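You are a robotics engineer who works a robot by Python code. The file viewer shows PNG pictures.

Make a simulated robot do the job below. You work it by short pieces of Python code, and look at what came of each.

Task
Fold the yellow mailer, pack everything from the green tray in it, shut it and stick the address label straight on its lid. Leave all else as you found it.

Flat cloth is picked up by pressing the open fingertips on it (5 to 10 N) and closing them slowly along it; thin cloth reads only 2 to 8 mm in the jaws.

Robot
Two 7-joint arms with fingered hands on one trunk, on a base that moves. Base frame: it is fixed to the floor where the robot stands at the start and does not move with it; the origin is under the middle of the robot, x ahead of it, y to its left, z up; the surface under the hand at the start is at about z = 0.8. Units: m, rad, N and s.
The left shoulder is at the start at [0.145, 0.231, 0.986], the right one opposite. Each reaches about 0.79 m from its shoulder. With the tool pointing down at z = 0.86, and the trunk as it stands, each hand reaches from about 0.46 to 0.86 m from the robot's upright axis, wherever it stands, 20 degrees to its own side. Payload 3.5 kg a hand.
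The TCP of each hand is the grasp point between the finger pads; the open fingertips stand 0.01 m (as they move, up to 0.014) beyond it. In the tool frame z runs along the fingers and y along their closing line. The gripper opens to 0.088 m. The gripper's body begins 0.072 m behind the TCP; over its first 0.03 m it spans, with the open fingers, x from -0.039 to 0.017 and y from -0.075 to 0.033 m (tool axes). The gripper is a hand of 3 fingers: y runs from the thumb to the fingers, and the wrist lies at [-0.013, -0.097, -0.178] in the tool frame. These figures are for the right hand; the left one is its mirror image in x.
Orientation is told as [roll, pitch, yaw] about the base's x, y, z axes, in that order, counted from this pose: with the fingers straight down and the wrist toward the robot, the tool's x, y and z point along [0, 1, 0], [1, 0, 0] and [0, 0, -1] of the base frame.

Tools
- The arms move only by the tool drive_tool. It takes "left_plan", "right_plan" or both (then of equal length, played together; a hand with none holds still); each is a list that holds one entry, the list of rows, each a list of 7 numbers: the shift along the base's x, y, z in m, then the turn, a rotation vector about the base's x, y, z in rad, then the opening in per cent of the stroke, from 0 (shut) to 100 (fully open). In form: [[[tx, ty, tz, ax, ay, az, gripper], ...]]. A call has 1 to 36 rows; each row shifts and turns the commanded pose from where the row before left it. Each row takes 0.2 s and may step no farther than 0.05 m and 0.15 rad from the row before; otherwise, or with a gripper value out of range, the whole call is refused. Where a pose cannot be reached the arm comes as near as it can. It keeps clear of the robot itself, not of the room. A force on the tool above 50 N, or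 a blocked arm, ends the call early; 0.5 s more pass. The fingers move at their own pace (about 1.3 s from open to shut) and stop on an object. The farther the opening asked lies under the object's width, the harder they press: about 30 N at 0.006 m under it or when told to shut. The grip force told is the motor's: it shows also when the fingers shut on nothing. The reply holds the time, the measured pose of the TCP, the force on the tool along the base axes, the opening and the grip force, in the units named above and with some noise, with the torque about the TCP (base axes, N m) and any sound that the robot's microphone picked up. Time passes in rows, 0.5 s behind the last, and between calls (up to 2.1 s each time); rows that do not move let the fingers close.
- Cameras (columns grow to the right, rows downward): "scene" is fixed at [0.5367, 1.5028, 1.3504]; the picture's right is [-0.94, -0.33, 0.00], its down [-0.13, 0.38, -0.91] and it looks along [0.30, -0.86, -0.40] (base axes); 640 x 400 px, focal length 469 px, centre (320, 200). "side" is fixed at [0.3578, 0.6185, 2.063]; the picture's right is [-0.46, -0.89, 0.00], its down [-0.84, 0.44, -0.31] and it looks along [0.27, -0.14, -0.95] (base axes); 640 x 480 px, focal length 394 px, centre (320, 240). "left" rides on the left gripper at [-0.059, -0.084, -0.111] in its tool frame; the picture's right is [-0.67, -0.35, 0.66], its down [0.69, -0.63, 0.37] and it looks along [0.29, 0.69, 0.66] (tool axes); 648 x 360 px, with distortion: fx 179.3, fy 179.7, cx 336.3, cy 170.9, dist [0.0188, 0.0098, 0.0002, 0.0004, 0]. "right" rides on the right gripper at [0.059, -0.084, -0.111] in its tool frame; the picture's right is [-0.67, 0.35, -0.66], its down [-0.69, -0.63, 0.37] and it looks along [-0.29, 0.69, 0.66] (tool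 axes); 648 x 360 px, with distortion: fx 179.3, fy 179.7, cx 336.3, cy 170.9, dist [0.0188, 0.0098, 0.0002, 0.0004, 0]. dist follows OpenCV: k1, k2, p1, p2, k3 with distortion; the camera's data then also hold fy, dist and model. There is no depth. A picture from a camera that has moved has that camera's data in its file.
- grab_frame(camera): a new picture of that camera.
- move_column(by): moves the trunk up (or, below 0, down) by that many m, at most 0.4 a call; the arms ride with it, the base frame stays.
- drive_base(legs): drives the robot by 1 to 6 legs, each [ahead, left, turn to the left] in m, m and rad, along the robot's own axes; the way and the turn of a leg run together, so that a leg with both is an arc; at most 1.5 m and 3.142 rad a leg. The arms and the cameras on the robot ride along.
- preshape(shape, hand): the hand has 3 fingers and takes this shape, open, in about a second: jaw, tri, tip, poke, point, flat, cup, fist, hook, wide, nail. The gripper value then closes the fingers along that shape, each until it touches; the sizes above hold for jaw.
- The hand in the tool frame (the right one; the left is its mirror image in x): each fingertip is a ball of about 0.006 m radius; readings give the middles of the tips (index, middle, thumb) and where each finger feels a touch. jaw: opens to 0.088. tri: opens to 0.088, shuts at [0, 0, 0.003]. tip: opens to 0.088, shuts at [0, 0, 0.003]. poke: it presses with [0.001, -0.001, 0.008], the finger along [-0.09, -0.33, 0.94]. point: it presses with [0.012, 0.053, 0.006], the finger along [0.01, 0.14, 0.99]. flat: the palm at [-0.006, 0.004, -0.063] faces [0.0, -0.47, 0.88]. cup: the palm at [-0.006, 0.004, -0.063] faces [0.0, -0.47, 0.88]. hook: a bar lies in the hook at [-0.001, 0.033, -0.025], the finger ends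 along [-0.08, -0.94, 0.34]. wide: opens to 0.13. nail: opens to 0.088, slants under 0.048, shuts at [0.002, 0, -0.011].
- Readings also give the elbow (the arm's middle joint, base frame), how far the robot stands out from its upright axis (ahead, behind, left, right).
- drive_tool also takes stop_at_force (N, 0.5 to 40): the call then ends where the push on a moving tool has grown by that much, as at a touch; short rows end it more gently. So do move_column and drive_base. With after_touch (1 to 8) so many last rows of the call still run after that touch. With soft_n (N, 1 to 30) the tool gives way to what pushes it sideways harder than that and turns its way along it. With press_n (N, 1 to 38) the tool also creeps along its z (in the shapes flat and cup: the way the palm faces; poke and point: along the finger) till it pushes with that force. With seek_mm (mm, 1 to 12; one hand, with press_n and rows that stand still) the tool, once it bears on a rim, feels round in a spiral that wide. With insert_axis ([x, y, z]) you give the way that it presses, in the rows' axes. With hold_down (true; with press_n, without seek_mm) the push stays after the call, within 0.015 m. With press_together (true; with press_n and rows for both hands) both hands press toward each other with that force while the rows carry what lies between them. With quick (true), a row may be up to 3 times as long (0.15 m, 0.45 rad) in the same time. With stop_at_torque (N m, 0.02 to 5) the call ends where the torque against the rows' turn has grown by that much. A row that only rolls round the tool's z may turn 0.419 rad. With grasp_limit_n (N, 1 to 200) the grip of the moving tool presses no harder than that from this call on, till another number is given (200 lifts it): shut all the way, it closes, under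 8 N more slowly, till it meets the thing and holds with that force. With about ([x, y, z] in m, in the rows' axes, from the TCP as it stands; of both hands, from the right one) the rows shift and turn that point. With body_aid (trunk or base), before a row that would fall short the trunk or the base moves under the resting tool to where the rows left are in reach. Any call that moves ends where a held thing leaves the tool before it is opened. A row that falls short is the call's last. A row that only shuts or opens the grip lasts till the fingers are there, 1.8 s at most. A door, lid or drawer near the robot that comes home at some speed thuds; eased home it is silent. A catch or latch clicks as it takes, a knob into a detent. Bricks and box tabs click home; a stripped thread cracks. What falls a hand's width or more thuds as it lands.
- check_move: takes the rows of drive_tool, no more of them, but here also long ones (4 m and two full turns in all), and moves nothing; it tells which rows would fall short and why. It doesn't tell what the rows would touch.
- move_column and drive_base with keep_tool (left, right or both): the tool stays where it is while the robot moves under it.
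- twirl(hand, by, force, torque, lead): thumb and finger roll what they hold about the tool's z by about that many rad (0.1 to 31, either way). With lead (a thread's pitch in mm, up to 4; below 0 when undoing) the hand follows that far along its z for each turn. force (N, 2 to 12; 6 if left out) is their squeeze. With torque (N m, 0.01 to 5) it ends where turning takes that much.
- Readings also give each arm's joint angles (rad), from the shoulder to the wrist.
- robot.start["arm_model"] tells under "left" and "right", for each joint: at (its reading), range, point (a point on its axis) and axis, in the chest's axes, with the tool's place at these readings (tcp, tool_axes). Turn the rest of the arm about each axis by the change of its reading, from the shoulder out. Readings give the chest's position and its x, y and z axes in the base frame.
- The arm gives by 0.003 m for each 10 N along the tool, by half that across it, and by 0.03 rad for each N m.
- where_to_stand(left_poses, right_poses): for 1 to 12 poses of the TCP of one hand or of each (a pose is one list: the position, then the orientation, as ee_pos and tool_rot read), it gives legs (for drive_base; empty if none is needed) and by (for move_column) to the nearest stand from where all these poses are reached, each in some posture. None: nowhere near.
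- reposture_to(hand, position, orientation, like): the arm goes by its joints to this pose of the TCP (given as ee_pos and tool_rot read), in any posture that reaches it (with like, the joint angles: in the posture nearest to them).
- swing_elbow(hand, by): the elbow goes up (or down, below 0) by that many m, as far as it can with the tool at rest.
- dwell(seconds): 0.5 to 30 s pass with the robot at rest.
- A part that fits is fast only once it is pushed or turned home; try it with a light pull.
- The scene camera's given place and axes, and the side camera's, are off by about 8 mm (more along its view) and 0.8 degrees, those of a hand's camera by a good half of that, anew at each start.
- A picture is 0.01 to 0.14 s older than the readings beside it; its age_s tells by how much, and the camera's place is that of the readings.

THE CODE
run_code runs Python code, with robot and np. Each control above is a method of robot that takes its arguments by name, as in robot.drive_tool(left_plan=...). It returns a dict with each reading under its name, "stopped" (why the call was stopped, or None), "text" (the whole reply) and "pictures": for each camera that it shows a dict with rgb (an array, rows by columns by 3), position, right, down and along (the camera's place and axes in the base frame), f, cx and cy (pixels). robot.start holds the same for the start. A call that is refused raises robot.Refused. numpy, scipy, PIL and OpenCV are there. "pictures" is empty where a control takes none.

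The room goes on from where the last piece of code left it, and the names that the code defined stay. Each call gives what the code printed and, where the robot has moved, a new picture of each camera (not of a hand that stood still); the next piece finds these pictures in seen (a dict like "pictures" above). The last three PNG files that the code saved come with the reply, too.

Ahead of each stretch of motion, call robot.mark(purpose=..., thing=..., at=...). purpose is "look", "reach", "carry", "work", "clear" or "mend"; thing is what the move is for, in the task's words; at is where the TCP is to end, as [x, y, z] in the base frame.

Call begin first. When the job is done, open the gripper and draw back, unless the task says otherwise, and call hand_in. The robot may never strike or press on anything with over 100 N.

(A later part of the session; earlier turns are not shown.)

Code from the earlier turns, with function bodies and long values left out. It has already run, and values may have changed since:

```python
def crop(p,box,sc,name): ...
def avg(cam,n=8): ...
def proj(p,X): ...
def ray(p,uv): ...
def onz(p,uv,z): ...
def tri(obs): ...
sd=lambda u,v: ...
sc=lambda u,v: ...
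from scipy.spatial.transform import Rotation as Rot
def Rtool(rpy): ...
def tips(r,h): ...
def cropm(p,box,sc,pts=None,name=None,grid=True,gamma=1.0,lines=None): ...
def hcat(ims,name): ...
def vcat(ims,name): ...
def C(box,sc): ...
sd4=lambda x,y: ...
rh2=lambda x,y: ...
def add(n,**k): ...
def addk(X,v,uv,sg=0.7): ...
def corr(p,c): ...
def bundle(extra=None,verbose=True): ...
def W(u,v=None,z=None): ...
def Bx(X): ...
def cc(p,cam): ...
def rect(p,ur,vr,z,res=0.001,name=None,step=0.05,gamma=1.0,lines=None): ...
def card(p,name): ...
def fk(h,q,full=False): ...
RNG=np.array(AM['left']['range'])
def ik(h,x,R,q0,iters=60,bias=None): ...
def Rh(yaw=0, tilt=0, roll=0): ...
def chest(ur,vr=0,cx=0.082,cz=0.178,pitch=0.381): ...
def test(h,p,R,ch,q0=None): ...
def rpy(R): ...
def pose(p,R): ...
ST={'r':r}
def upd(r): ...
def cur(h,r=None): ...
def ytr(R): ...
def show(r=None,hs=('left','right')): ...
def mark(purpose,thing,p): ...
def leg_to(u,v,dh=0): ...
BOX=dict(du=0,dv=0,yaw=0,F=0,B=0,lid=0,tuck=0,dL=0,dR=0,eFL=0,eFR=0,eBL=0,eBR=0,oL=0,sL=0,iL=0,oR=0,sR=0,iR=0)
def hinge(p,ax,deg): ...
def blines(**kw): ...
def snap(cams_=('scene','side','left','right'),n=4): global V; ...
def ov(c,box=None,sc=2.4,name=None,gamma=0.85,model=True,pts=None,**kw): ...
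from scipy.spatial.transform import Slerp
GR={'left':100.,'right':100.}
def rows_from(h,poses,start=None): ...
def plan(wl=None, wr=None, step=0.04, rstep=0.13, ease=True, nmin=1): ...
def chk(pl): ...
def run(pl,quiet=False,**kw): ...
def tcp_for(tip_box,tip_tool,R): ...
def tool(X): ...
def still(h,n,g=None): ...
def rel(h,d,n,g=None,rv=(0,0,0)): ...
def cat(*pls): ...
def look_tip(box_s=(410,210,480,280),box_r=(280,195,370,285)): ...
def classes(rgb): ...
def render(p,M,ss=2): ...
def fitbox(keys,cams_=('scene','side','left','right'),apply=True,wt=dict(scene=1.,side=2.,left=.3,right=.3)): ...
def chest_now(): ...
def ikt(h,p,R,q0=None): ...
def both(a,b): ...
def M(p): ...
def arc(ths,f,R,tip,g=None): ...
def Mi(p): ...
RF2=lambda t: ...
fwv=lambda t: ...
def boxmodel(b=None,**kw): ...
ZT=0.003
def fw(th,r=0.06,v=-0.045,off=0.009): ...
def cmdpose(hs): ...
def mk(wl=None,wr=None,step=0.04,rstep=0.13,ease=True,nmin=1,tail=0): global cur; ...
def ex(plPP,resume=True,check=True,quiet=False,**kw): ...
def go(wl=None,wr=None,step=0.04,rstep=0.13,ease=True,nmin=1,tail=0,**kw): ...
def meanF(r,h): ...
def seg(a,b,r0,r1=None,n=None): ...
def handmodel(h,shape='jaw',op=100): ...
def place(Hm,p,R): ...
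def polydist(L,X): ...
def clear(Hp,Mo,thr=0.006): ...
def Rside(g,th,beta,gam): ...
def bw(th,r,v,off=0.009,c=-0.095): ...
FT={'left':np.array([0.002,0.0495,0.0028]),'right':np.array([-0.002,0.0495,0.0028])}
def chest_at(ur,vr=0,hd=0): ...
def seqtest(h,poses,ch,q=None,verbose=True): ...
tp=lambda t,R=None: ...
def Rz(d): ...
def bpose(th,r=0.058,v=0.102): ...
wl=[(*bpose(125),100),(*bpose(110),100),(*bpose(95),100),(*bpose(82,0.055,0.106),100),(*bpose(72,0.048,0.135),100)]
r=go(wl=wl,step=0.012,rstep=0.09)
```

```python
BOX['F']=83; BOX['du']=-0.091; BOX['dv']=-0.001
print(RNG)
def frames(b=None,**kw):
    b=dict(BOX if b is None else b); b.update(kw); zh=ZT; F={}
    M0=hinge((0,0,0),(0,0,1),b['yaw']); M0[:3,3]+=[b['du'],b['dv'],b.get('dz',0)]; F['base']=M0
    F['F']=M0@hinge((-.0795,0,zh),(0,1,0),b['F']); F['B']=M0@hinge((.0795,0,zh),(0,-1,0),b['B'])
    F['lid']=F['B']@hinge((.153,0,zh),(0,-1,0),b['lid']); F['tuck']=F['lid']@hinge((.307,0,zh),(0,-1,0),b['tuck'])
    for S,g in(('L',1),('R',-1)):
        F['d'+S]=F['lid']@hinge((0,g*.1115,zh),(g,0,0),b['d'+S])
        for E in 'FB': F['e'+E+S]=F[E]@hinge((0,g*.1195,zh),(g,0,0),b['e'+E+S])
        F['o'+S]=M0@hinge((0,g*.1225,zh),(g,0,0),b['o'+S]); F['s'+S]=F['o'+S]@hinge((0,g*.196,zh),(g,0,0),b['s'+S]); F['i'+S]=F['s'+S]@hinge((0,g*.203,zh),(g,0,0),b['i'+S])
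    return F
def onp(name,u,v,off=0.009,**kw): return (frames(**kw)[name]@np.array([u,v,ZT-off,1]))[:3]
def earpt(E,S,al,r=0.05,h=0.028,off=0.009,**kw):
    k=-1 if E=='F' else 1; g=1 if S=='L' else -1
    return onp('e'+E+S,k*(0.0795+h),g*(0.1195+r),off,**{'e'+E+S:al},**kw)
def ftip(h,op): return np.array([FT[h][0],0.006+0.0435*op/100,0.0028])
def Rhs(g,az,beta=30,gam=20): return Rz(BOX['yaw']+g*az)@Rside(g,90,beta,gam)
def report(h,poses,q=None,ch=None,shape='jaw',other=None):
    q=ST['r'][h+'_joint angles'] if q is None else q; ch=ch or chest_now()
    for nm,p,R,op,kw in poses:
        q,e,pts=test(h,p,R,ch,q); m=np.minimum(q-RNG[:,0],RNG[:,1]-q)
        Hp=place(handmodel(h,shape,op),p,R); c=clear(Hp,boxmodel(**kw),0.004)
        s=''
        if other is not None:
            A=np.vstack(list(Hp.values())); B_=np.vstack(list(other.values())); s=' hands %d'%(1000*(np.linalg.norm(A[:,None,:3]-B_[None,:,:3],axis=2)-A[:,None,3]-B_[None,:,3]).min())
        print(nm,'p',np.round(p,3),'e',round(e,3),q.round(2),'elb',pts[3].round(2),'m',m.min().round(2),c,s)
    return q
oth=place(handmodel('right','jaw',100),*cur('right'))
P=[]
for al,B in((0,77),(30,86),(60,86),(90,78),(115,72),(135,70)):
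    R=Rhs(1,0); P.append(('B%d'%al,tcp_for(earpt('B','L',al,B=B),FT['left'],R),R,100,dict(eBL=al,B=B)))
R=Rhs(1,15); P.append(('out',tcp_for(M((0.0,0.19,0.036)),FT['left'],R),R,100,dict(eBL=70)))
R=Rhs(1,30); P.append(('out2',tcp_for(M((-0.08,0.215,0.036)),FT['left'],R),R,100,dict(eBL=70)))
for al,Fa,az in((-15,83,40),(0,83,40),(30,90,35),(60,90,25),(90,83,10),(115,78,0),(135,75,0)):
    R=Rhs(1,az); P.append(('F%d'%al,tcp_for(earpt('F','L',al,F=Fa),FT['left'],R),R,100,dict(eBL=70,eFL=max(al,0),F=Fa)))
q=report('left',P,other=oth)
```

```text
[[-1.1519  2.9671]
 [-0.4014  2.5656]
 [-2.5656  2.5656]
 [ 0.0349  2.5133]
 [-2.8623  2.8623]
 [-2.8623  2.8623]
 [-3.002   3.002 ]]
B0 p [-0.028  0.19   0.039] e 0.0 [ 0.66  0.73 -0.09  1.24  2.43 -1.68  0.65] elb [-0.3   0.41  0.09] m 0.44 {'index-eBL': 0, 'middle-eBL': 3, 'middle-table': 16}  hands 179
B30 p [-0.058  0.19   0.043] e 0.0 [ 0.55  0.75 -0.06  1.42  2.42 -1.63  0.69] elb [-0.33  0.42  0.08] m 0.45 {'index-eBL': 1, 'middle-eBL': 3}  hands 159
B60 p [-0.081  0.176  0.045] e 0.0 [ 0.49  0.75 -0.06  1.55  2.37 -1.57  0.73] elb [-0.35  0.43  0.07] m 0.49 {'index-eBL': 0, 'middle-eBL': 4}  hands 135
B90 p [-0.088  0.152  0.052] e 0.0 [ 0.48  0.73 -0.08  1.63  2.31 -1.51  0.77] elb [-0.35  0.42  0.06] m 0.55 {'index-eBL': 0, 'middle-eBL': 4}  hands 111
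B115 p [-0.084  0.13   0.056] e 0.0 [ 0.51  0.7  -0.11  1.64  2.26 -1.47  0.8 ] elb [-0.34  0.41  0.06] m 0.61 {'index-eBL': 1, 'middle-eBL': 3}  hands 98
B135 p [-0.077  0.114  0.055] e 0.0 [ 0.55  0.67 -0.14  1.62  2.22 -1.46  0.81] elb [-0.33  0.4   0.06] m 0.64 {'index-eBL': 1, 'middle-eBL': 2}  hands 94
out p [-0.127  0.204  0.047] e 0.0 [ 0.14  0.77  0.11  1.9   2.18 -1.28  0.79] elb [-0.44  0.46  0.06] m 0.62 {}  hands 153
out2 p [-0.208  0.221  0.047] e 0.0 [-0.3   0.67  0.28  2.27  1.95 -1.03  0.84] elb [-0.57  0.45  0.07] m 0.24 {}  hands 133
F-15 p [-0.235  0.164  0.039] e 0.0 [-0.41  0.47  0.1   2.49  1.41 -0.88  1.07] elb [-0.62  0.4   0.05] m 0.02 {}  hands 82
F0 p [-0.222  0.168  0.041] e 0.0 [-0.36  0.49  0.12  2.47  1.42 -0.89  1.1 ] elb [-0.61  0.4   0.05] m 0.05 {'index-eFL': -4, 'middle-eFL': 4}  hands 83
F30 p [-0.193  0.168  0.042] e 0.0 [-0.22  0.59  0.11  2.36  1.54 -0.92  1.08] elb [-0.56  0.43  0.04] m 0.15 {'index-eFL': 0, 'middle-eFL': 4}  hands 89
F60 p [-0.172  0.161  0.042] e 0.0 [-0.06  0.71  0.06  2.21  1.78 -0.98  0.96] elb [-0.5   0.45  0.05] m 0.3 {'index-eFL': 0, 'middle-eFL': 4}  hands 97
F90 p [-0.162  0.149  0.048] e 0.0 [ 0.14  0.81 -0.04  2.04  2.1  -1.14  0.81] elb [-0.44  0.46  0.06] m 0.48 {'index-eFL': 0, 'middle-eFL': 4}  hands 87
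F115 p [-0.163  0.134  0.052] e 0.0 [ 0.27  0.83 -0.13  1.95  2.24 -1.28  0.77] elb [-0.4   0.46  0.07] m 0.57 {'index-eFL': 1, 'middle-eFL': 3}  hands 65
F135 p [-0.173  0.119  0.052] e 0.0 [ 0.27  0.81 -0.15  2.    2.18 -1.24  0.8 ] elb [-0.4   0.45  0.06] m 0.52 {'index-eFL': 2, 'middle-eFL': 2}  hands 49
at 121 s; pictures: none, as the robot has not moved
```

```python
from scipy.optimize import minimize
from PIL import Image, ImageDraw
def chain(a):
    o,s,i=np.radians(np.cumsum(a)); P=[np.array([0.1225,0.003])]
    for L,t in((0.0735,o),(0.007,s),(0.0735,i)): P.append(P[-1]+L*np.array([np.cos(t),np.sin(t)]))
    return np.array(P),(o,s,i)
def segd(A,B,X):
    d=B-A; t=np.clip((X-A)@d/(d@d),0,1); return np.linalg.norm(X-(A+t[:,None]*d),axis=1),t
def simside(poses,h='left',g=1,ks=(1,1,1),yl=64,a0=(0,0,0),rest0=(0,0,0),sub=8,draw='s.png',omax=91,box=None):
    a=np.array(a0,float); rest=np.array(rest0,float); out=[]; ks=np.array(ks,float); prev=None
    for nm,p,R,op in poses:
        if prev is None: prev=(p,R,op)
        S=Slerp([0,1],Rot.from_matrix([prev[1],R])); n=max(sub,int(np.linalg.norm(p-prev[0])/0.0015))
        for t in np.arange(1,n+1)/n:
            Hp=place(handmodel(h,'jaw',prev[2]+(op-prev[2])*t),prev[0]+(p-prev[0])*t,S(t).as_matrix())
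            names=sum([[k]*len(A) for k,A in Hp.items()],[]); A=np.vstack(list(Hp.values())); X=np.array([Mi(x) for x in A[:,:3]]); X[:,1]*=g
            du=np.maximum(np.abs(X[:,0])-0.075,0); ok=du<A[:,3]; r=np.sqrt(A[ok,3]**2-du[ok]**2); Y=X[ok][:,1:]; nms=np.array(names)[ok]
            def pen(a):
                P,ang=chain(a); res=[]
                for j in range(3):
                    nrm=np.array([np.sin(ang[j]),-np.cos(ang[j])])*0.0015
                    d,t_=segd(P[j]+nrm,P[j+1]+nrm,Y); res.append((np.maximum(r+0.0015-d,0),t_))
                return P,res
            def E(a):
                P,res=pen(a); e=0.5*0.15*(ks*np.radians(a-rest)**2).sum()
                e+=sum(0.5*3000*(d**2).sum() for d,_ in res)
                e+=0.5*5*np.radians(max(a[0]-omax,0))**2+0.5*5*(np.radians(np.maximum(a[1:]-138,0))**2).sum()+0.5*5*np.radians(min(a[0],0))**2
                e+=0.058*(P[0,1]+P[1,1])/2+0.058*(P[2,1]+P[3,1])/2+0.5*3000*min(P[3,1]-0.003,0)**2
                return e*1e3
            a=minimize(E,a,method='L-BFGS-B',bounds=[(x-6,x+6) for x in a],options=dict(eps=1e-3)).x
            rest=np.clip(rest,a-yl,a+yl)
        P,res=pen(a); con=[(str(nms[d.argmax()]),'osi'[j],round(float(t_[d.argmax()]),2),round(float(d.sum()*3000),1)) for j,(d,t_) in enumerate(res) if len(d) and d.max()>2e-5]
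        print(nm,a.round(),'sum',a.sum().round(),'tip',P[3].round(3),con); out.append((nm,P,X[:,1:],A[:,3],ok)); prev=(p,R,op)
    if draw:
        nc=5; w,hh=300,270; im=Image.new('RGB',(nc*w,hh*int(np.ceil(len(out)/nc))),'white'); D=ImageDraw.Draw(im); s=950
        for k,(nm,P,X,r,ok) in enumerate(out):
            ox,oy=(k%nc)*w,(k//nc)*hh; f=lambda q:(ox+w-(q[0]-0.02)*s,oy+hh-60-q[1]*s)
            D.rectangle([ox,oy,ox+w-1,oy+hh-1],fill='white',outline='gray'); D.line([f((0.02,0)),f((0.33,0))],fill='brown'); D.line([f((0.1195,0)),f((0.1195,0.074))],fill='green')
            for x,rr,o_ in zip(X,r,ok):
                c=f(x)
                if rr<0.02 and ox<c[0]<ox+w and oy<c[1]<oy+hh: D.ellipse([c[0]-rr*s,c[1]-rr*s,c[0]+rr*s,c[1]+rr*s],outline='blue' if o_ else 'lightblue')
            D.line([f(q) for q in P],fill='orange',width=3); D.text((ox+5,oy+5),nm,fill='black')
        im.save(draw)
    return a
def sp(h,nm,u,v,z,yaw,tilt,op,by='f'):
    g=1 if h=='left' else -1; R=Rz(BOX['yaw'])@Rh(-g*yaw,tilt,0); tip=ftip(h,op) if by=='f' else np.array([0,-(0.007+0.043*op/100),0.002])
    return (nm,tcp_for(M((u,g*v,z)),tip,R),R,op)
B0=dict(BOX); BOX.update(du=-0.131,yaw=0)
def sideposes(h):
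    return [sp(h,'under',-0.066,0.258,-0.024,55,58,100),sp(h,'l1',-0.064,0.250,0.012,55,58,100),sp(h,'l2',-0.058,0.228,0.05,55,58,100),sp(h,'l3',-0.05,0.198,0.082,58,56,100),
      sp(h,'l4',-0.035,0.160,0.105,65,54,100),sp(h,'l5',-0.015,0.120,0.115,78,50,95),sp(h,'t1',0,0.134,0.05,88,46,85,'t'),sp(h,'t2',0,0.132,0.056,90,28,80,'t'),sp(h,'t3',0,0.132,0.055,90,10,70,'t'),
      sp(h,'t4',0,0.132,0.048,90,0,55,'t'),sp(h,'t5',0,0.132,0.040,90,0,35,'t'),sp(h,'t6',0,0.132,0.036,90,0,13,'t')]
PS=sideposes('left'); simside(PS)
report('left',[(*x,dict(oL=0)) for x in PS],q=q,ch=chest_at(-0.663,0.016))
BOX.update(B0)
```

```text
under [-0.  0.  0.] sum 0.0 tip [0.276 0.003] []
l1 [-0.  0.  0.] sum 0.0 tip [0.276 0.003] []
l2 [-0.  0.  0.] sum 0.0 tip [0.276 0.003] []
l3 [-0.  0.  0.] sum 0.0 tip [0.276 0.003] []
l4 [-0.  0.  0.] sum 0.0 tip [0.276 0.003] []
l5 [-0.  0.  0.] sum 0.0 tip [0.276 0.003] []
t1 [-0.  0.  0.] sum 0.0 tip [0.276 0.003] []
t2 [-0.  0.  0.] sum 0.0 tip [0.276 0.003] []
t3 [-0.  0.  0.] sum 0.0 tip [0.276 0.003] []
t4 [-0.  0.  0.] sum 0.0 tip [0.276 0.003] []
t5 [-0.  0.  0.] sum 0.0 tip [0.276 0.003] []
t6 [-0.  0.  0.] sum 0.0 tip [0.276 0.003] []
under p [-0.215  0.279 -0.064] e 0.0 [ 0.01  0.28  0.46  1.57  2.47 -1.55 -1.19] elb [-0.59  0.35 -0.01] m 0.39 {} 
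l1 p [-0.213  0.271 -0.028] e 0.0 [-0.01  0.29  0.46  1.72  2.43 -1.48 -1.1 ] elb [-0.59  0.35 -0.01] m 0.43 {'index-iL': 2, 'middle-iL': 1} 
l2 p [-0.207  0.249  0.01 ] e 0.0 [-0.    0.29  0.43  1.86  2.33 -1.37 -1.  ] elb [-0.59  0.35 -0.01] m 0.53 {} 
l3 p [-0.199  0.221  0.043] e 0.0 [ 0.04  0.35  0.38  1.97  2.24 -1.3  -0.87] elb [-0.57  0.36 -0.  ] m 0.55 {'thumb-iL': 0} 
l4 p [-0.181  0.187  0.067] e 0.0 [ 0.17  0.43  0.28  1.95  2.21 -1.31 -0.76] elb [-0.53  0.38  0.  ] m 0.56 {} 
l5 p [-0.155  0.15   0.081] e 0.0 [ 0.4   0.55  0.13  1.78  2.31 -1.43 -0.69] elb [-0.45  0.39  0.03] m 0.55 {} 
t1 p [-0.13   0.104  0.083] e 0.0 [ 0.62  0.56 -0.02  1.59  2.36 -1.54 -0.68] elb [-0.39  0.37  0.05] m 0.5 {} 
t2 p [-0.131  0.095  0.077] e 0.0 [ 0.75  0.69 -0.19  1.65  2.2  -1.56 -0.48] elb [-0.36  0.39  0.09] m 0.66 {} 
t3 p [-0.131  0.095  0.063] e 0.0 [ 0.89  0.77 -0.38  1.69  2.06 -1.63 -0.26] elb [-0.33  0.39  0.13] m 0.8 {} 
t4 p [-0.131  0.1    0.05 ] e 0.0 [ 0.97  0.79 -0.49  1.69  2.   -1.71 -0.15] elb [-0.32  0.39  0.14] m 0.83 {} 
t5 p [-0.131  0.109  0.042] e 0.0 [ 0.94  0.8  -0.48  1.68  2.   -1.7  -0.18] elb [-0.32  0.39  0.14] m 0.83 {} 
t6 p [-0.131  0.118  0.038] e 0.0 [ 0.92  0.81 -0.47  1.68  2.01 -1.7  -0.21] elb [-0.33  0.4   0.14] m 0.83 {}
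at 121 s; pictures: s.png
```

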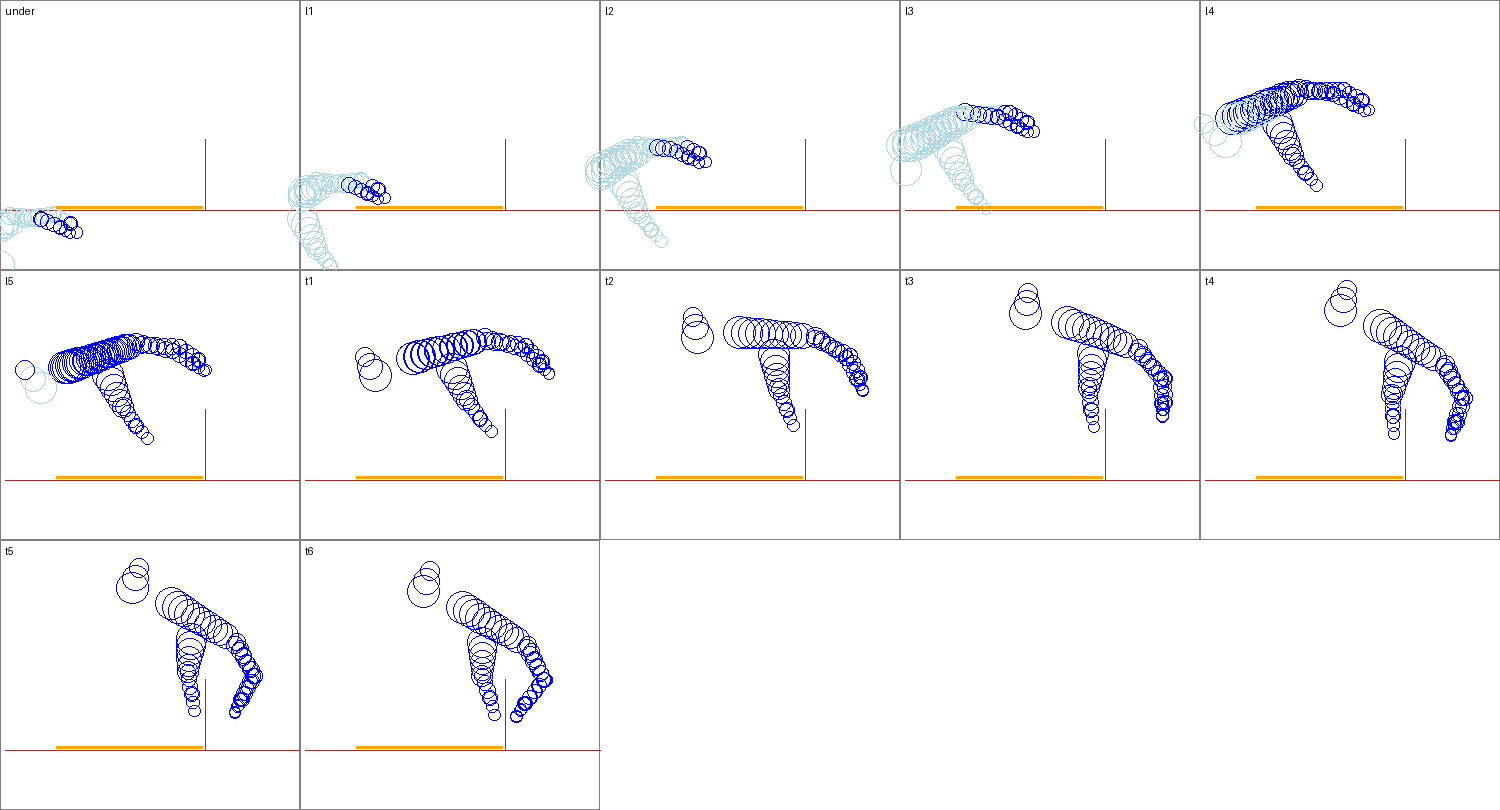

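```python
from scipy.optimize import least_squares
def simside(poses,h='left',g=1,ks=(1,1,1),yl=64,a0=(0,0,0),rest0=(0,0,0),sub=12,draw='s.png',omax=91,K=1500,verbose=True):
    a=np.array(a0,float); rest=np.array(rest0,float); out=[]; ks=np.array(ks,float); prev=None
    for nm,p,R,op in poses:
        if prev is None: prev=(p,R,op)
        S=Slerp([0,1],Rot.from_matrix([prev[1],R])); n=max(sub,int((np.linalg.norm(p-prev[0])+0.05*Rot.from_matrix(R@prev[1].T).magnitude()+abs(op-prev[2])*0.00044)/0.002))
        for t in np.arange(1,n+1)/n:
            Hp=place(handmodel(h,'jaw',prev[2]+(op-prev[2])*t),prev[0]+(p-prev[0])*t,S(t).as_matrix())
            names=sum([[k]*len(A) for k,A in Hp.items()],[]); A=np.vstack(list(Hp.values())); X=(A[:,:3]-[BOX['du'],BOX['dv'],0])@Rz(BOX['yaw']); X[:,1]*=g
            du=np.maximum(np.abs(X[:,0])-0.075,0); ok=du<A[:,3]; r=np.sqrt(A[ok,3]**2-du[ok]**2); Y=X[ok][:,1:]; nms=np.array(names)[ok]
            def pen(a):
                P,ang=chain(a); res=[]
                for j in range(3):
                    nrm=np.array([np.sin(ang[j]),-np.cos(ang[j])])*0.0015
                    d,t_=segd(P[j]+nrm,P[j+1]+nrm,Y); res.append((np.maximum(r+0.0015-d,0),t_))
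                return P,res
            ap=a.copy()
            def Rf(a):
                P,res=pen(a)
                return np.concatenate([np.sqrt(0.15*ks)*np.radians(a-rest),*[np.sqrt(K)*d for d,_ in res],[np.sqrt(5)*np.radians(max(a[0]-omax,0)),np.sqrt(K)*min(P[3,1]-0.003,0)],np.sqrt(5)*np.radians(np.maximum(a[1:]-138,0))])
            a=least_squares(Rf,a,bounds=(a-5,a+5),diff_step=None,x_scale=1).x
            rest=np.clip(rest,a-yl,a+yl)
        P,res=pen(a); con=[(str(nms[d.argmax()]),'osi'[j],round(float(t_[d.argmax()]),2),round(float(d.sum()*K),1)) for j,(d,t_) in enumerate(res) if len(d) and d.max()>2e-5]
        if verbose: print(nm,a.round(),'sum',a.sum().round(),'tip',P[3].round(3),con)
        out.append((nm,P,X[:,1:],A[:,3],ok)); prev=(p,R,op)
    if draw:
        nc=5; w,hh=300,270; im=Image.new('RGB',(nc*w,hh*int(np.ceil(len(out)/nc))),'white'); D=ImageDraw.Draw(im); s=950
        for k,(nm,P,X,r,ok) in enumerate(out):
            ox,oy=(k%nc)*w,(k//nc)*hh; f=lambda q:(ox+w-(q[0]-0.02)*s,oy+hh-60-q[1]*s)
            D.rectangle([ox,oy,ox+w-1,oy+hh-1],fill='white',outline='gray'); D.line([f((0.02,0)),f((0.33,0))],fill='brown'); D.line([f((0.1195,0)),f((0.1195,0.074))],fill='green')
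            for x,rr,o_ in zip(X,r,ok):
                c=f(x)
                if rr<0.02 and ox<c[0]<ox+w and oy<c[1]<oy+hh: D.ellipse([c[0]-rr*s,c[1]-rr*s,c[0]+rr*s,c[1]+rr*s],outline='blue' if o_ else 'lightblue')
            D.line([f(q) for q in P],fill='orange',width=3); D.text((ox+5,oy+5),nm,fill='black')
        im.save(draw)
    return a
B0=dict(BOX); BOX.update(du=-0.131,yaw=0)
def sideposes(h):
    return [sp(h,'under',-0.066,0.258,-0.036,55,58,100),sp(h,'l1',-0.064,0.250,0.012,55,58,100),sp(h,'l2',-0.058,0.228,0.05,55,58,100),sp(h,'l3',-0.05,0.198,0.082,58,56,100),
      sp(h,'l4',-0.035,0.160,0.105,65,54,100),sp(h,'l5',-0.015,0.120,0.115,78,50,95),sp(h,'t1',0,0.134,0.05,88,46,85,'t'),sp(h,'t2',0,0.132,0.056,90,28,80,'t'),sp(h,'t3',0,0.132,0.055,90,10,70,'t'),
      sp(h,'t4',0,0.132,0.048,90,0,55,'t'),sp(h,'t5',0,0.132,0.040,90,0,35,'t'),sp(h,'t6',0,0.132,0.036,90,0,13,'t')]
PS=sideposes('left'); simside(PS)
BOX.update(B0)
```

```text
under [0. 0. 0.] sum 0.0 tip [0.276 0.003] []
l1 [9. 4. 4.] sum 17.0 tip [0.272 0.038] [('index', 'i', 0.7, 0.2)]
l2 [25. 10.  9.] sum 44.0 tip [0.248 0.089] [('index', 'i', 0.57, 0.6)]
l3 [44. 15. 12.] sum 71.0 tip [0.203 0.13 ] [('index', 'i', 0.36, 1.2)]
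l4 [60. 26. 21.] sum 107.0 tip [0.137 0.144] [('index', 'i', 0.42, 1.8)]
l5 [41. 42. 47.] sum 130.0 tip [0.132 0.115] [('thumb', 'o', 0.96, 3.4), ('thumb', 's', 0.04, 1.7), ('middle', 'i', 1.0, 5.2)]
t1 [86. 32. 28.] sum 147.0 tip [0.063 0.123] [('thumb', 'o', 0.66, 0.6), ('middle', 'i', 0.77, 18.0)]
t2 [89. 40. 36.] sum 165.0 tip [0.048 0.1  ] [('thumb', 'o', 0.74, 0.6), ('middle', 'i', 0.81, 18.2)]
t3 [89. 51. 46.] sum 186.0 tip [0.045 0.073] [('thumb', 'o', 0.72, 1.0), ('index', 'i', 0.82, 38.0)]
t4 [90. 61. 56.] sum 208.0 tip [0.051 0.045] [('thumb', 'o', 0.87, 1.8), ('index', 'i', 0.73, 37.8)]
t5 [88. 76. 60.] sum 224.0 tip [0.065 0.027] [('thumb', 'o', 0.52, 4.9), ('index', 'i', 0.62, 37.8)]
t6 [86. 98. 57.] sum 241.0 tip [0.085 0.011] [('thumb', 'o', 0.47, 9.5), ('index', 'i', 0.51, 38.7)]
at 121 s; pictures: s.png
```

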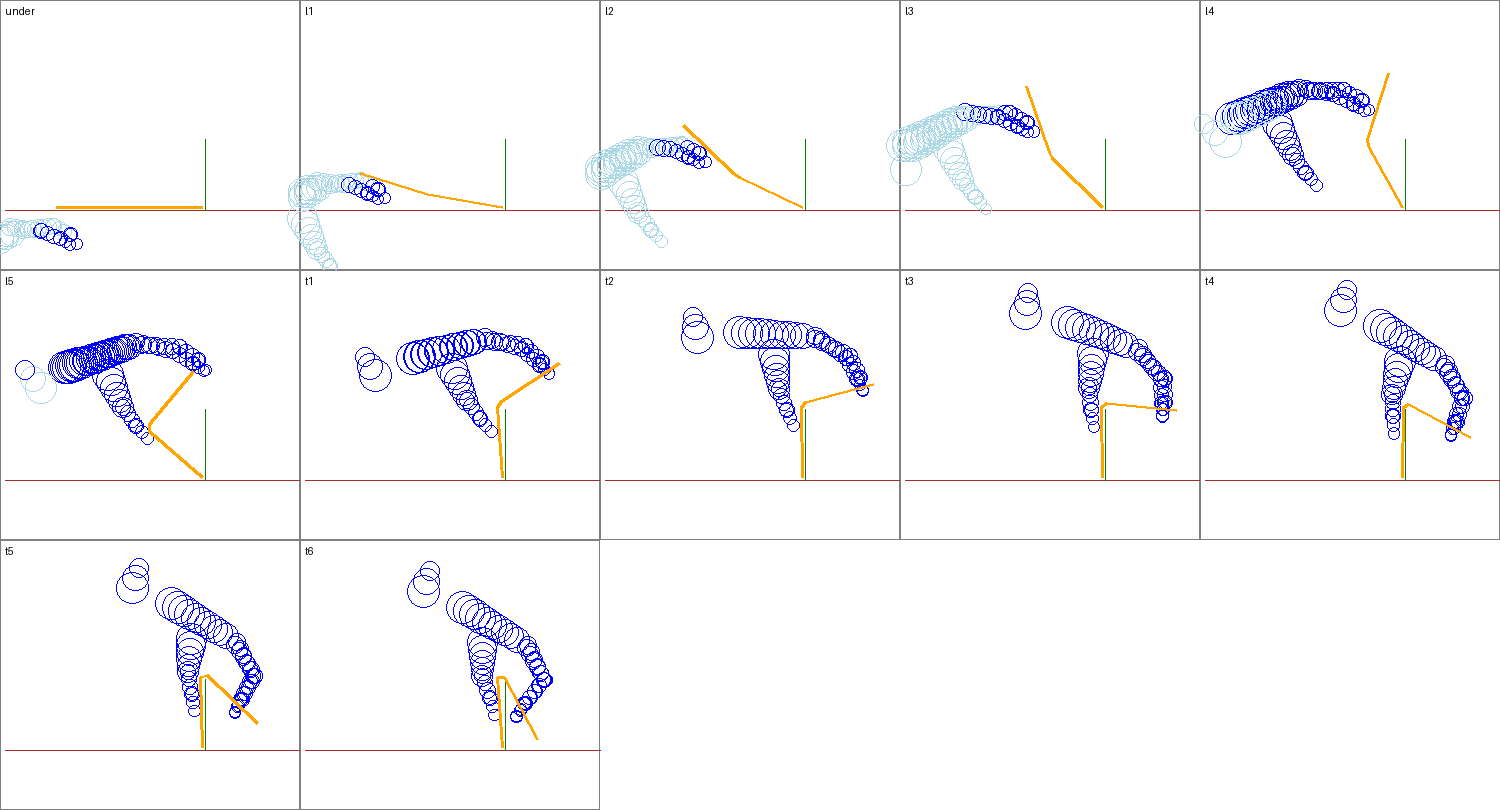

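```python
def sp2(h,nm,u,th,fi,yaw):
    # thumb (v,z), finger (v,z) in box coords; u of the fingers; yaw of the hand (deg, toward the box)
    g=1 if h=='left' else -1; d=np.array(fi)-np.array(th); hor=-d[0]/np.sin(np.radians(yaw)); tilt=np.degrees(np.arctan2(d[1],hor)); gap=np.hypot(hor,d[1])
    op=float(np.clip((gap-0.013)/0.0865*100,0,100)); R=Rz(BOX['yaw'])@Rh(-g*yaw,tilt,0)
    return (nm+' t%d o%d'%(tilt,op),tcp_for(M((u,g*fi[0],fi[1])),ftip(h,op),R),R,op)
def inn(psi,r=0.052,off=0.0095):
    t=np.radians(psi); s=np.radians(90+(psi-90)/2); c=np.array([0.1225+0.007*np.cos(s),0.0765+0.007*np.sin(s)])
    return c+r*np.array([np.cos(t),np.sin(t)])+off*np.array([np.sin(t),-np.cos(t)])
def sideposes(h):
    return [sp(h,'under',-0.066,0.256,-0.028,55,70,75),sp(h,'l1',-0.064,0.248,0.012,55,70,75),sp(h,'l2',-0.060,0.224,0.050,55,70,75),sp(h,'l3',-0.052,0.196,0.082,55,72,70),
      sp2(h,'l4',-0.038,(0.183,0.036),(0.168,0.102),55),sp2(h,'l5',-0.028,(0.160,0.046),(0.143,0.114),57),sp2(h,'l6',-0.018,(0.138,0.052),(0.112,0.124),62),
      sp2(h,'t1',-0.010,(0.133,0.054),inn(140),72),sp2(h,'t2',-0.003,(0.132,0.055),inn(170),84),sp2(h,'t3',0,(0.132,0.054),inn(200),90),
      sp2(h,'t4',0,(0.132,0.046),inn(225,0.05),90),sp2(h,'t5',0,(0.132,0.038),inn(248,0.048),90),sp2(h,'t6',0,(0.132,0.034),inn(268,0.044),90)]
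B0=dict(BOX); BOX.update(du=-0.131,yaw=0)
PS=sideposes('left'); simside(PS,ks=(1,0.5,0.5),draw=None,K=4000); print(); simside(PS,K=4000)
report('left',[(*x,dict(oL=90)) for x in PS],q=q,ch=chest_at(-0.663,0.016))
BOX.update(B0)
```

```text
under [0. 0. 0.] sum 0.0 tip [0.276 0.003] []
l1 [7. 6. 6.] sum 20.0 tip [0.271 0.039] [('index', 'i', 0.68, 0.1)]
l2 [21. 18. 15.] sum 54.0 tip [0.24  0.092] [('index', 'i', 0.54, 0.5)]
l3 [31. 36. 30.] sum 97.0 tip [0.179 0.12 ] [('index', 'i', 0.46, 1.2)]
l4 t74 o64 [37. 44. 40.] sum 120.0 tip [0.146 0.117] [('thumb', 'o', 0.94, 0.4), ('index', 'i', 0.69, 1.0)]
l5 t73 o67 [58. 37. 33.] sum 127.0 tip [0.116 0.131] [('thumb', 'o', 0.78, 1.4), ('index', 'i', 0.63, 0.9)]
l6 t67 o74 [82. 25. 22.] sum 128.0 tip [0.086 0.14 ] [('thumb', 'o', 0.71, 2.1), ('index', 'i', 0.63, 0.6)]
t1 t54 o83 [87. 29. 26.] sum 142.0 tip [0.065 0.128] [('thumb', 'o', 0.72, 2.0), ('index', 'i', 0.76, 0.6)]
t2 t35 o75 [89. 42. 38.] sum 169.0 tip [0.047 0.095] [('thumb', 'o', 0.74, 1.9), ('middle', 'i', 0.72, 0.9)]
t3 t14 o65 [89. 57. 53.] sum 199.0 tip [0.048 0.057] [('thumb', 'o', 0.72, 2.4), ('middle', 'i', 0.73, 1.3)]
t4 t4 o52 [89. 72. 62.] sum 223.0 tip [0.063 0.028] [('thumb', 'o', 0.61, 3.3), ('middle', 'i', 0.69, 1.6)]
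t5 t-1 o34 [90. 95. 61.] sum 246.0 tip [0.086 0.009] [('thumb', 'o', 0.5, 4.5), ('middle', 'i', 0.64, 1.7)]
t6 t-2 o16 [ 88. 100.  75.] sum 264.0 tip [0.11  0.002] [('thumb', 'o', 0.45, 7.5), ('middle', 'i', 0.6, 2.5)]

under [0. 0. 0.] sum 0.0 tip [0.276 0.003] []
l1 [9. 4. 4.] sum 17.0 tip [0.272 0.038] [('index', 'i', 0.68, 0.2)]
l2 [26. 10.  9.] sum 45.0 tip [0.246 0.091] [('index', 'i', 0.52, 0.6)]
l3 [46. 15. 11.] sum 72.0 tip [0.199 0.132] [('index', 'i', 0.33, 1.2)]
l4 t74 o64 [59. 23. 18.] sum 100.0 tip [0.148 0.145] [('index', 'i', 0.38, 1.7)]
l5 t73 o67 [58. 36. 32.] sum 127.0 tip [0.116 0.131] [('thumb', 'o', 0.78, 0.1), ('index', 'i', 0.62, 1.8)]
l6 t67 o74 [82. 24. 21.] sum 128.0 tip [0.086 0.141] [('thumb', 'o', 0.71, 0.9), ('index', 'i', 0.63, 1.2)]
t1 t54 o83 [88. 28. 26.] sum 142.0 tip [0.065 0.128] [('thumb', 'o', 0.72, 0.8), ('index', 'i', 0.76, 1.2)]
t2 t35 o75 [89. 42. 38.] sum 169.0 tip [0.047 0.096] [('thumb', 'o', 0.73, 0.6), ('middle', 'i', 0.72, 1.9)]
t3 t14 o65 [89. 57. 53.] sum 199.0 tip [0.048 0.057] [('thumb', 'o', 0.72, 1.5), ('middle', 'i', 0.72, 2.6)]
t4 t4 o52 [89. 72. 62.] sum 223.0 tip [0.063 0.029] [('thumb', 'o', 0.61, 3.2), ('middle', 'i', 0.69, 3.2)]
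t5 t-1 o34 [89. 94. 61.] sum 245.0 tip [0.085 0.009] [('thumb', 'o', 0.5, 5.1), ('middle', 'i', 0.64, 3.4)]
t6 t-2 o16 [ 88. 104.  70.] sum 263.0 tip [0.109 0.002] [('thumb', 'o', 0.45, 9.5), ('middle', 'i', 0.59, 4.9)]
under p [-0.208  0.267 -0.063] e 0.0 [ 0.08  0.22  0.48  1.42  2.67 -1.69 -1.29] elb [-0.57  0.33 -0.02] m 0.19 {} 
l1 p [-0.206  0.259 -0.023] e 0.0 [ 0.05  0.21  0.48  1.59  2.61 -1.58 -1.21] elb [-0.58  0.33 -0.02] m 0.25 {} 
l2 p [-0.202  0.235  0.015] e 0.0 [ 0.04  0.18  0.45  1.76  2.51 -1.46 -1.14] elb [-0.58  0.32 -0.02] m 0.36 {} 
l3 p [-0.193  0.205  0.048] e 0.0 [ 0.07  0.14  0.41  1.87  2.41 -1.36 -1.09] elb [-0.57  0.3  -0.02] m 0.45 {} 
l4 t74 o64 p [-0.177  0.175  0.07 ] e 0.0 [ 0.13  0.09  0.38  1.9   2.34 -1.29 -1.09] elb [-0.56  0.29 -0.03] m 0.49 {} 
l5 t73 o67 p [-0.168  0.152  0.081] e 0.0 [ 0.17  0.1   0.33  1.91  2.26 -1.25 -1.04] elb [-0.54  0.28 -0.03] m 0.5 {} 
l6 t67 o74 p [-0.159  0.125  0.089] e 0.0 [ 0.24  0.18  0.25  1.92  2.15 -1.22 -0.91] elb [-0.52  0.3  -0.02] m 0.58 {'index-iL': -8, 'middle-iL': -6} 
t1 t54 o83 p [-0.151  0.11   0.091] e 0.0 [ 0.38  0.4   0.13  1.88  2.11 -1.29 -0.68] elb [-0.46  0.35  0.01] m 0.63 {'index-iL': -7, 'middle-iL': -6, 'thumb-oL': 3} 
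t2 t35 o75 p [-0.139  0.1    0.08 ] e 0.0 [ 0.62  0.62 -0.07  1.75  2.14 -1.48 -0.49] elb [-0.39  0.38  0.06] m 0.72 {'index-iL': -10, 'middle-iL': -9, 'thumb-oL': 2, 'palm-iL': -2} 
t3 t14 o65 p [-0.133  0.098  0.066] e 0.0 [ 0.83  0.74 -0.3   1.69  2.09 -1.64 -0.31] elb [-0.34  0.39  0.11] m 0.78 {'thumb-oL': 2, 'thumb-iL': 1, 'palm-iL': -14} 
t4 t4 o52 p [-0.133  0.102  0.051] e 0.0 [ 0.91  0.77 -0.41  1.69  2.02 -1.7  -0.2 ] elb [-0.33  0.39  0.13] m 0.82 {'thumb-oL': 1, 'thumb-sL': 3, 'thumb-iL': -7, 'palm-iL': -15} 
t5 t-1 o34 p [-0.133  0.109  0.04 ] e 0.0 [ 0.94  0.78 -0.47  1.69  1.99 -1.74 -0.15] elb [-0.32  0.39  0.13] m 0.82 {'thumb-oL': 1, 'thumb-sL': 1, 'thumb-iL': -8, 'palm-iL': -15} 
t6 t-2 o16 p [-0.133  0.117  0.036] e 0.0 [ 0.93  0.79 -0.47  1.69  1.99 -1.75 -0.16] elb [-0.32  0.39  0.13] m 0.82 {'thumb-oL': 1, 'thumb-iL': -1, 'palm-iL': -15}
at 121 s; pictures: s.png
```

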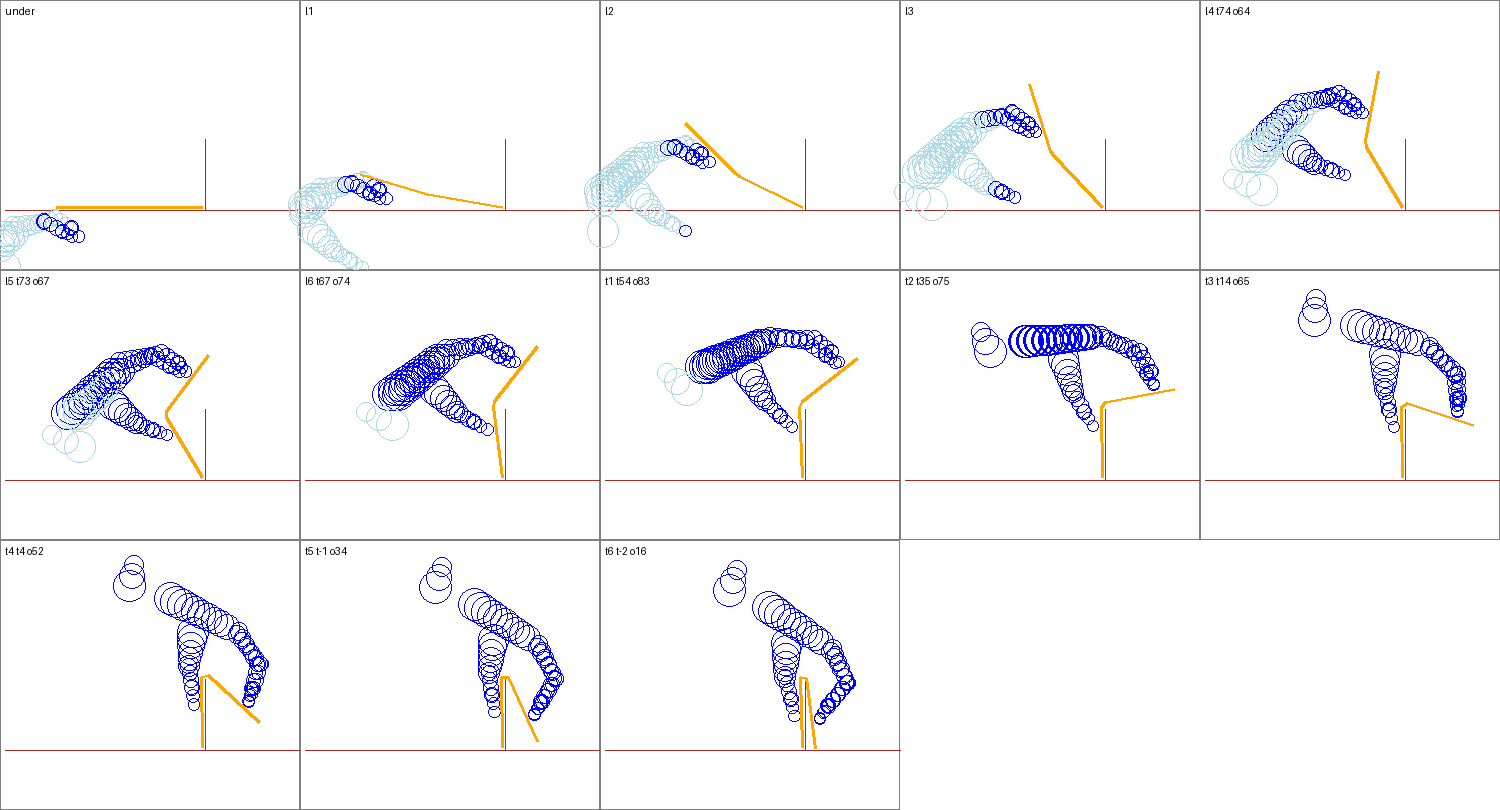

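```python
R=Rhs(1,0)
wl=[(tcp_for(M((0.106,0.160,0.034)),FT['left'],R),R,100)]
for al,B in((10,80),(30,85),(60,85),(90,78),(115,73),(136,71)):
    wl.append((tcp_for(earpt('B','L',al,B=B,off=0.0105),FT['left'],R),R,100))
mark('work','mailer back-left ear',wl[-1][0])
r=go(wl=wl,step=0.016,rstep=0.1)
snap(); BOX['eBL']=125; fitbox(['B','lid'])
ov('scene',(280,180,480,340),5.5,'a.png'); ov('side',(190,200,340,330),6.5,'b.png')
```

```text
t 123.9 stopped: None | base [-0.5835  0.0162] -0.104 chest z 1.0846 [-0.165, 0.289]
  left jaw p [-0.0784  0.1138  0.0558] ytr [ -2.1 -30.9 -69.8] F [-0.5  0.8  0.5] w 0.0874 gf 0.1 elbow [-0.33  0.4   0.06] q [ 0.56  0.67 -0.13  1.62  2.21 -1.46  0.82]
     tips [[-0.0395, 0.0851, 0.0512], [-0.0392, 0.0887, 0.0372], [-0.1218, 0.1386, 0.0651]]
  >> left_touch: [-, [0.0081, 0.0605, -0.0078], -]
  >> right_still pressing with: 35
  >> right_touch: [-, [-0.0082, 0.0531, 0.0089], -]
  >> left joints allow a turn about the tool's z of: [1.222, -1.92]
fit {'B': 71.4224, 'lid': -0.0024} cost 3851 -> 1986
at 124 s; pictures: scene, left, side, a.png, b.png
```

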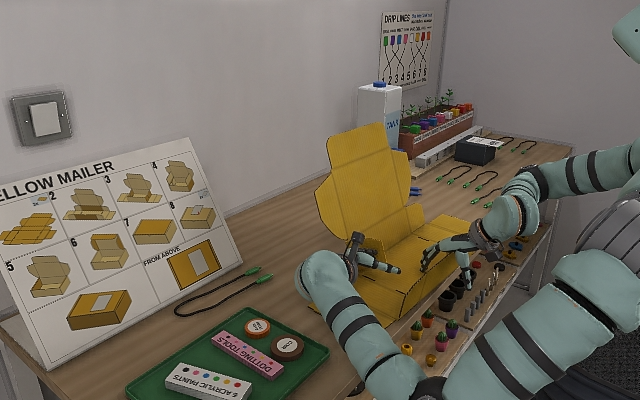

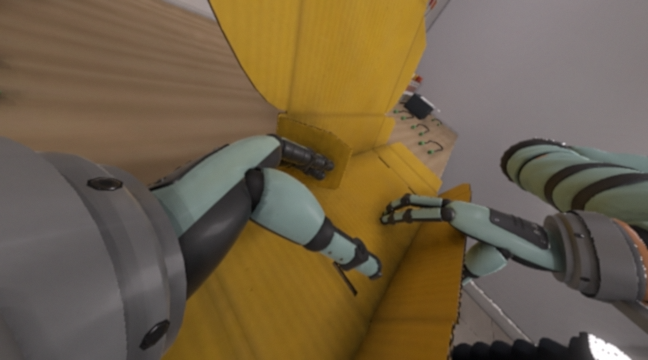

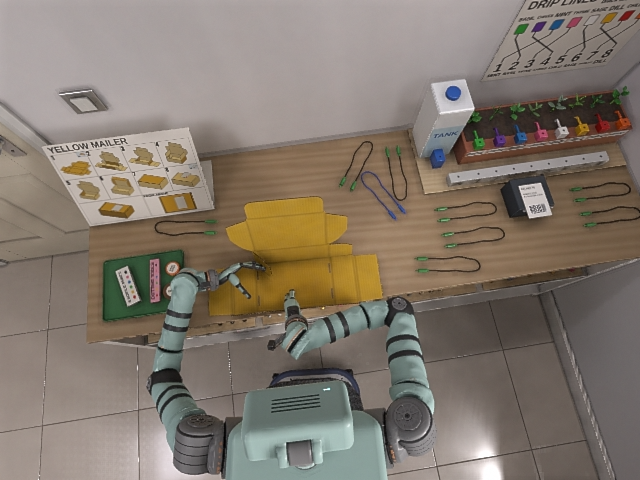

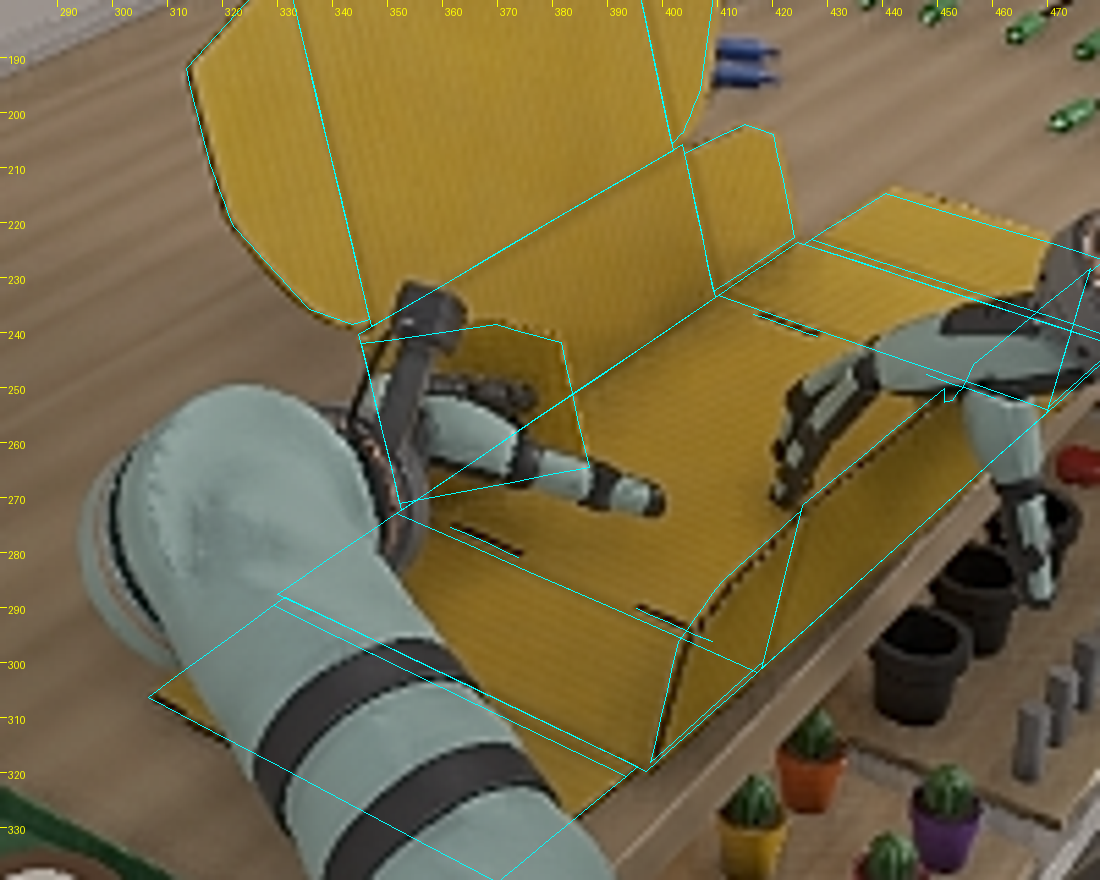

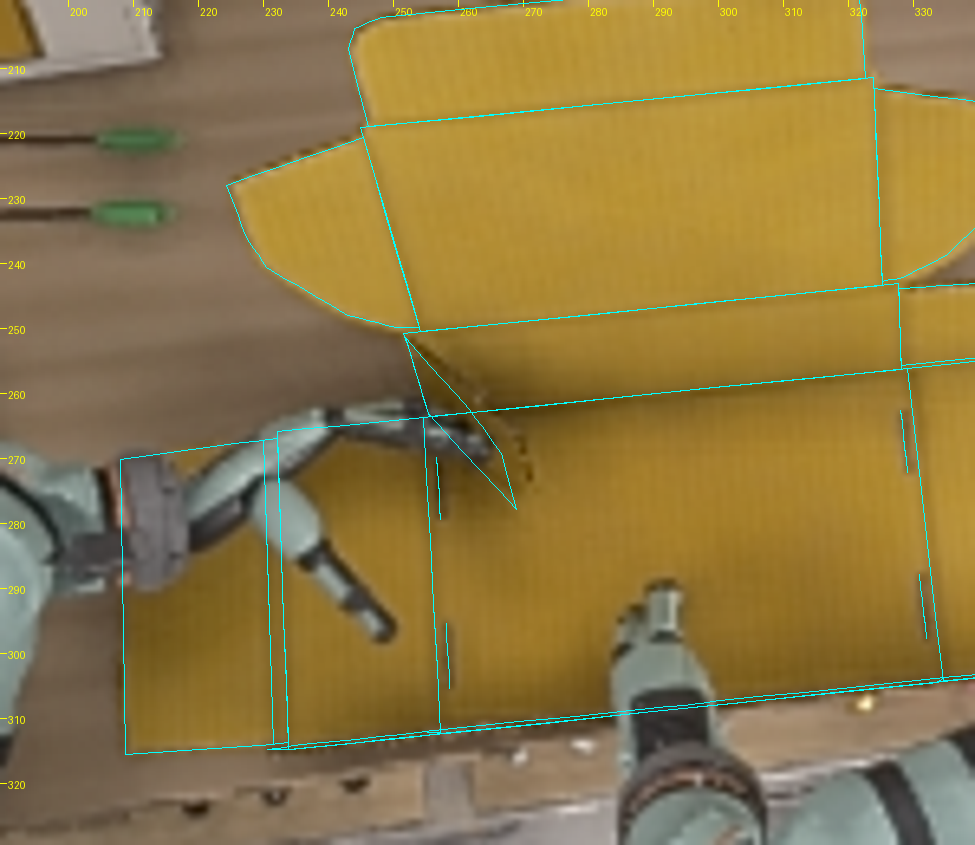

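```python
BOX.update(B=76.5,lid=-3,eBL=72,F=81)
P=[]
def add(nm,tip,R,op=100,h='left',**kw): P.append((nm,tcp_for(tip,ftip(h,op),R),R,op,kw))
add('r1',earpt('B','L',100,off=0.011),Rhs(1,0),eBL=100)
add('r2',earpt('B','L',70,r=0.056,off=0.013),Rhs(1,3))
add('out',M((-0.015,0.195,0.040)),Rhs(1,10))
add('out2',M((-0.085,0.220,0.038)),Rhs(1,20))
add('out3',M((-0.112,0.195,0.036)),Rhs(1,25))
for al,Fa,az in((-10,81,28),(25,86,28),(60,87,20),(90,81,10),(115,78,2),(137,76,0)):
    add('F%d'%al,earpt('F','L',al,F=Fa,off=0.0105),Rhs(1,az),eFL=max(al,0),F=Fa)
q=report('left',P,other=oth)
wl=[(p,R,op) for nm,p,R,op,kw in P]
mark('reach','mailer front-left ear',wl[5][0])
r=go(wl=wl[:6],step=0.028,rstep=0.12,quiet=True)
mark('work','mailer front-left ear',wl[-1][0])
r=go(wl=wl[6:],step=0.016,rstep=0.1)
snap(); BOX['eFL']=135; BOX['F']=76; fitbox(['B','lid'])
ov('scene',(280,180,480,340),5.5,'a.png'); ov('side',(190,200,340,350),6,'b.png')
```

```text
r1 p [-0.089  0.146  0.053] e 0.0 [ 0.49  0.72 -0.08  1.64  2.29 -1.5   0.79] elb [-0.35  0.42  0.06] m 0.57 {'index-eBL': 2}  hands 106
r2 p [-0.086  0.172  0.053] e 0.0 [ 0.44  0.75 -0.03  1.64  2.31 -1.5   0.77] elb [-0.36  0.43  0.06] m 0.55 {}  hands 131
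out p [-0.14   0.214  0.051] e 0.0 [ 0.15  0.8   0.13  1.87  2.3  -1.4   0.77] elb [-0.44  0.46  0.06] m 0.57 {}  hands 155
out2 p [-0.212  0.235  0.049] e 0.0 [-0.22  0.73  0.31  2.15  2.2  -1.24  0.76] elb [-0.55  0.46  0.07] m 0.36 {}  hands 152
out3 p [-0.241  0.207  0.047] e 0.0 [-0.34  0.63  0.29  2.33  2.01 -1.13  0.81] elb [-0.59  0.44  0.07] m 0.19 {}  hands 125
F-10 p [-0.233  0.176  0.039] e 0.0 [-0.31  0.56  0.18  2.37  1.79 -1.05  0.9 ] elb [-0.59  0.42  0.05] m 0.14 {'index-eFL': 3}  hands 99
F25 p [-0.2    0.176  0.043] e 0.0 [-0.19  0.6   0.17  2.3   1.78 -1.06  0.96] elb [-0.55  0.43  0.04] m 0.21 {'index-eFL': 1}  hands 99
F60 p [-0.173  0.166  0.044] e 0.0 [-0.02  0.68  0.1   2.16  1.92 -1.13  0.92] elb [-0.49  0.44  0.04] m 0.36 {'index-eFL': 1}  hands 103
F90 p [-0.163  0.15   0.05 ] e 0.0 [ 0.14  0.74  0.02  2.04  2.08 -1.24  0.87] elb [-0.44  0.45  0.05] m 0.47 {'index-eFL': 1}  hands 89
F115 p [-0.163  0.134  0.052] e 0.0 [ 0.24  0.76 -0.06  1.97  2.18 -1.33  0.83] elb [-0.41  0.44  0.05] m 0.54 {'index-eFL': 2}  hands 66
F137 p [-0.172  0.118  0.051] e 0.0 [ 0.26  0.74 -0.1   1.99  2.16 -1.33  0.85] elb [-0.41  0.44  0.05] m 0.52 {'index-eFL': 3, 'middle-eFL': 3}  hands 49
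t 130.2 stopped: None | base [-0.5834  0.0162] -0.104 chest z 1.0842 [-0.165, 0.289]
  left jaw p [-0.1705  0.1174  0.0501] ytr [ -2.8 -29.7 -70. ] F [ 0.2 -1.   0.3] w 0.086 gf 0.0 elbow [-0.41  0.43  0.04] q [ 0.26  0.68 -0.06  1.99  2.14 -1.39  0.88]
     tips [[-0.1292, 0.088, 0.0453], [-0.1296, 0.0925, 0.0323], [-0.2141, 0.1419, 0.059]]
  >> left_touch: [-, [0.0061, 0.0531, 0.0106], -]
  >> right_still pressing with: 35
  >> right_touch: [-, [-0.0086, 0.0522, 0.0091], -]
  >> left joints allow a turn about the tool's z of: [1.222, -2.094]
fit {'B': 70.9472, 'lid': -0.7336} cost 4832 -> 2459
at 130 s; pictures: scene, left, side, a.png, b.png
```

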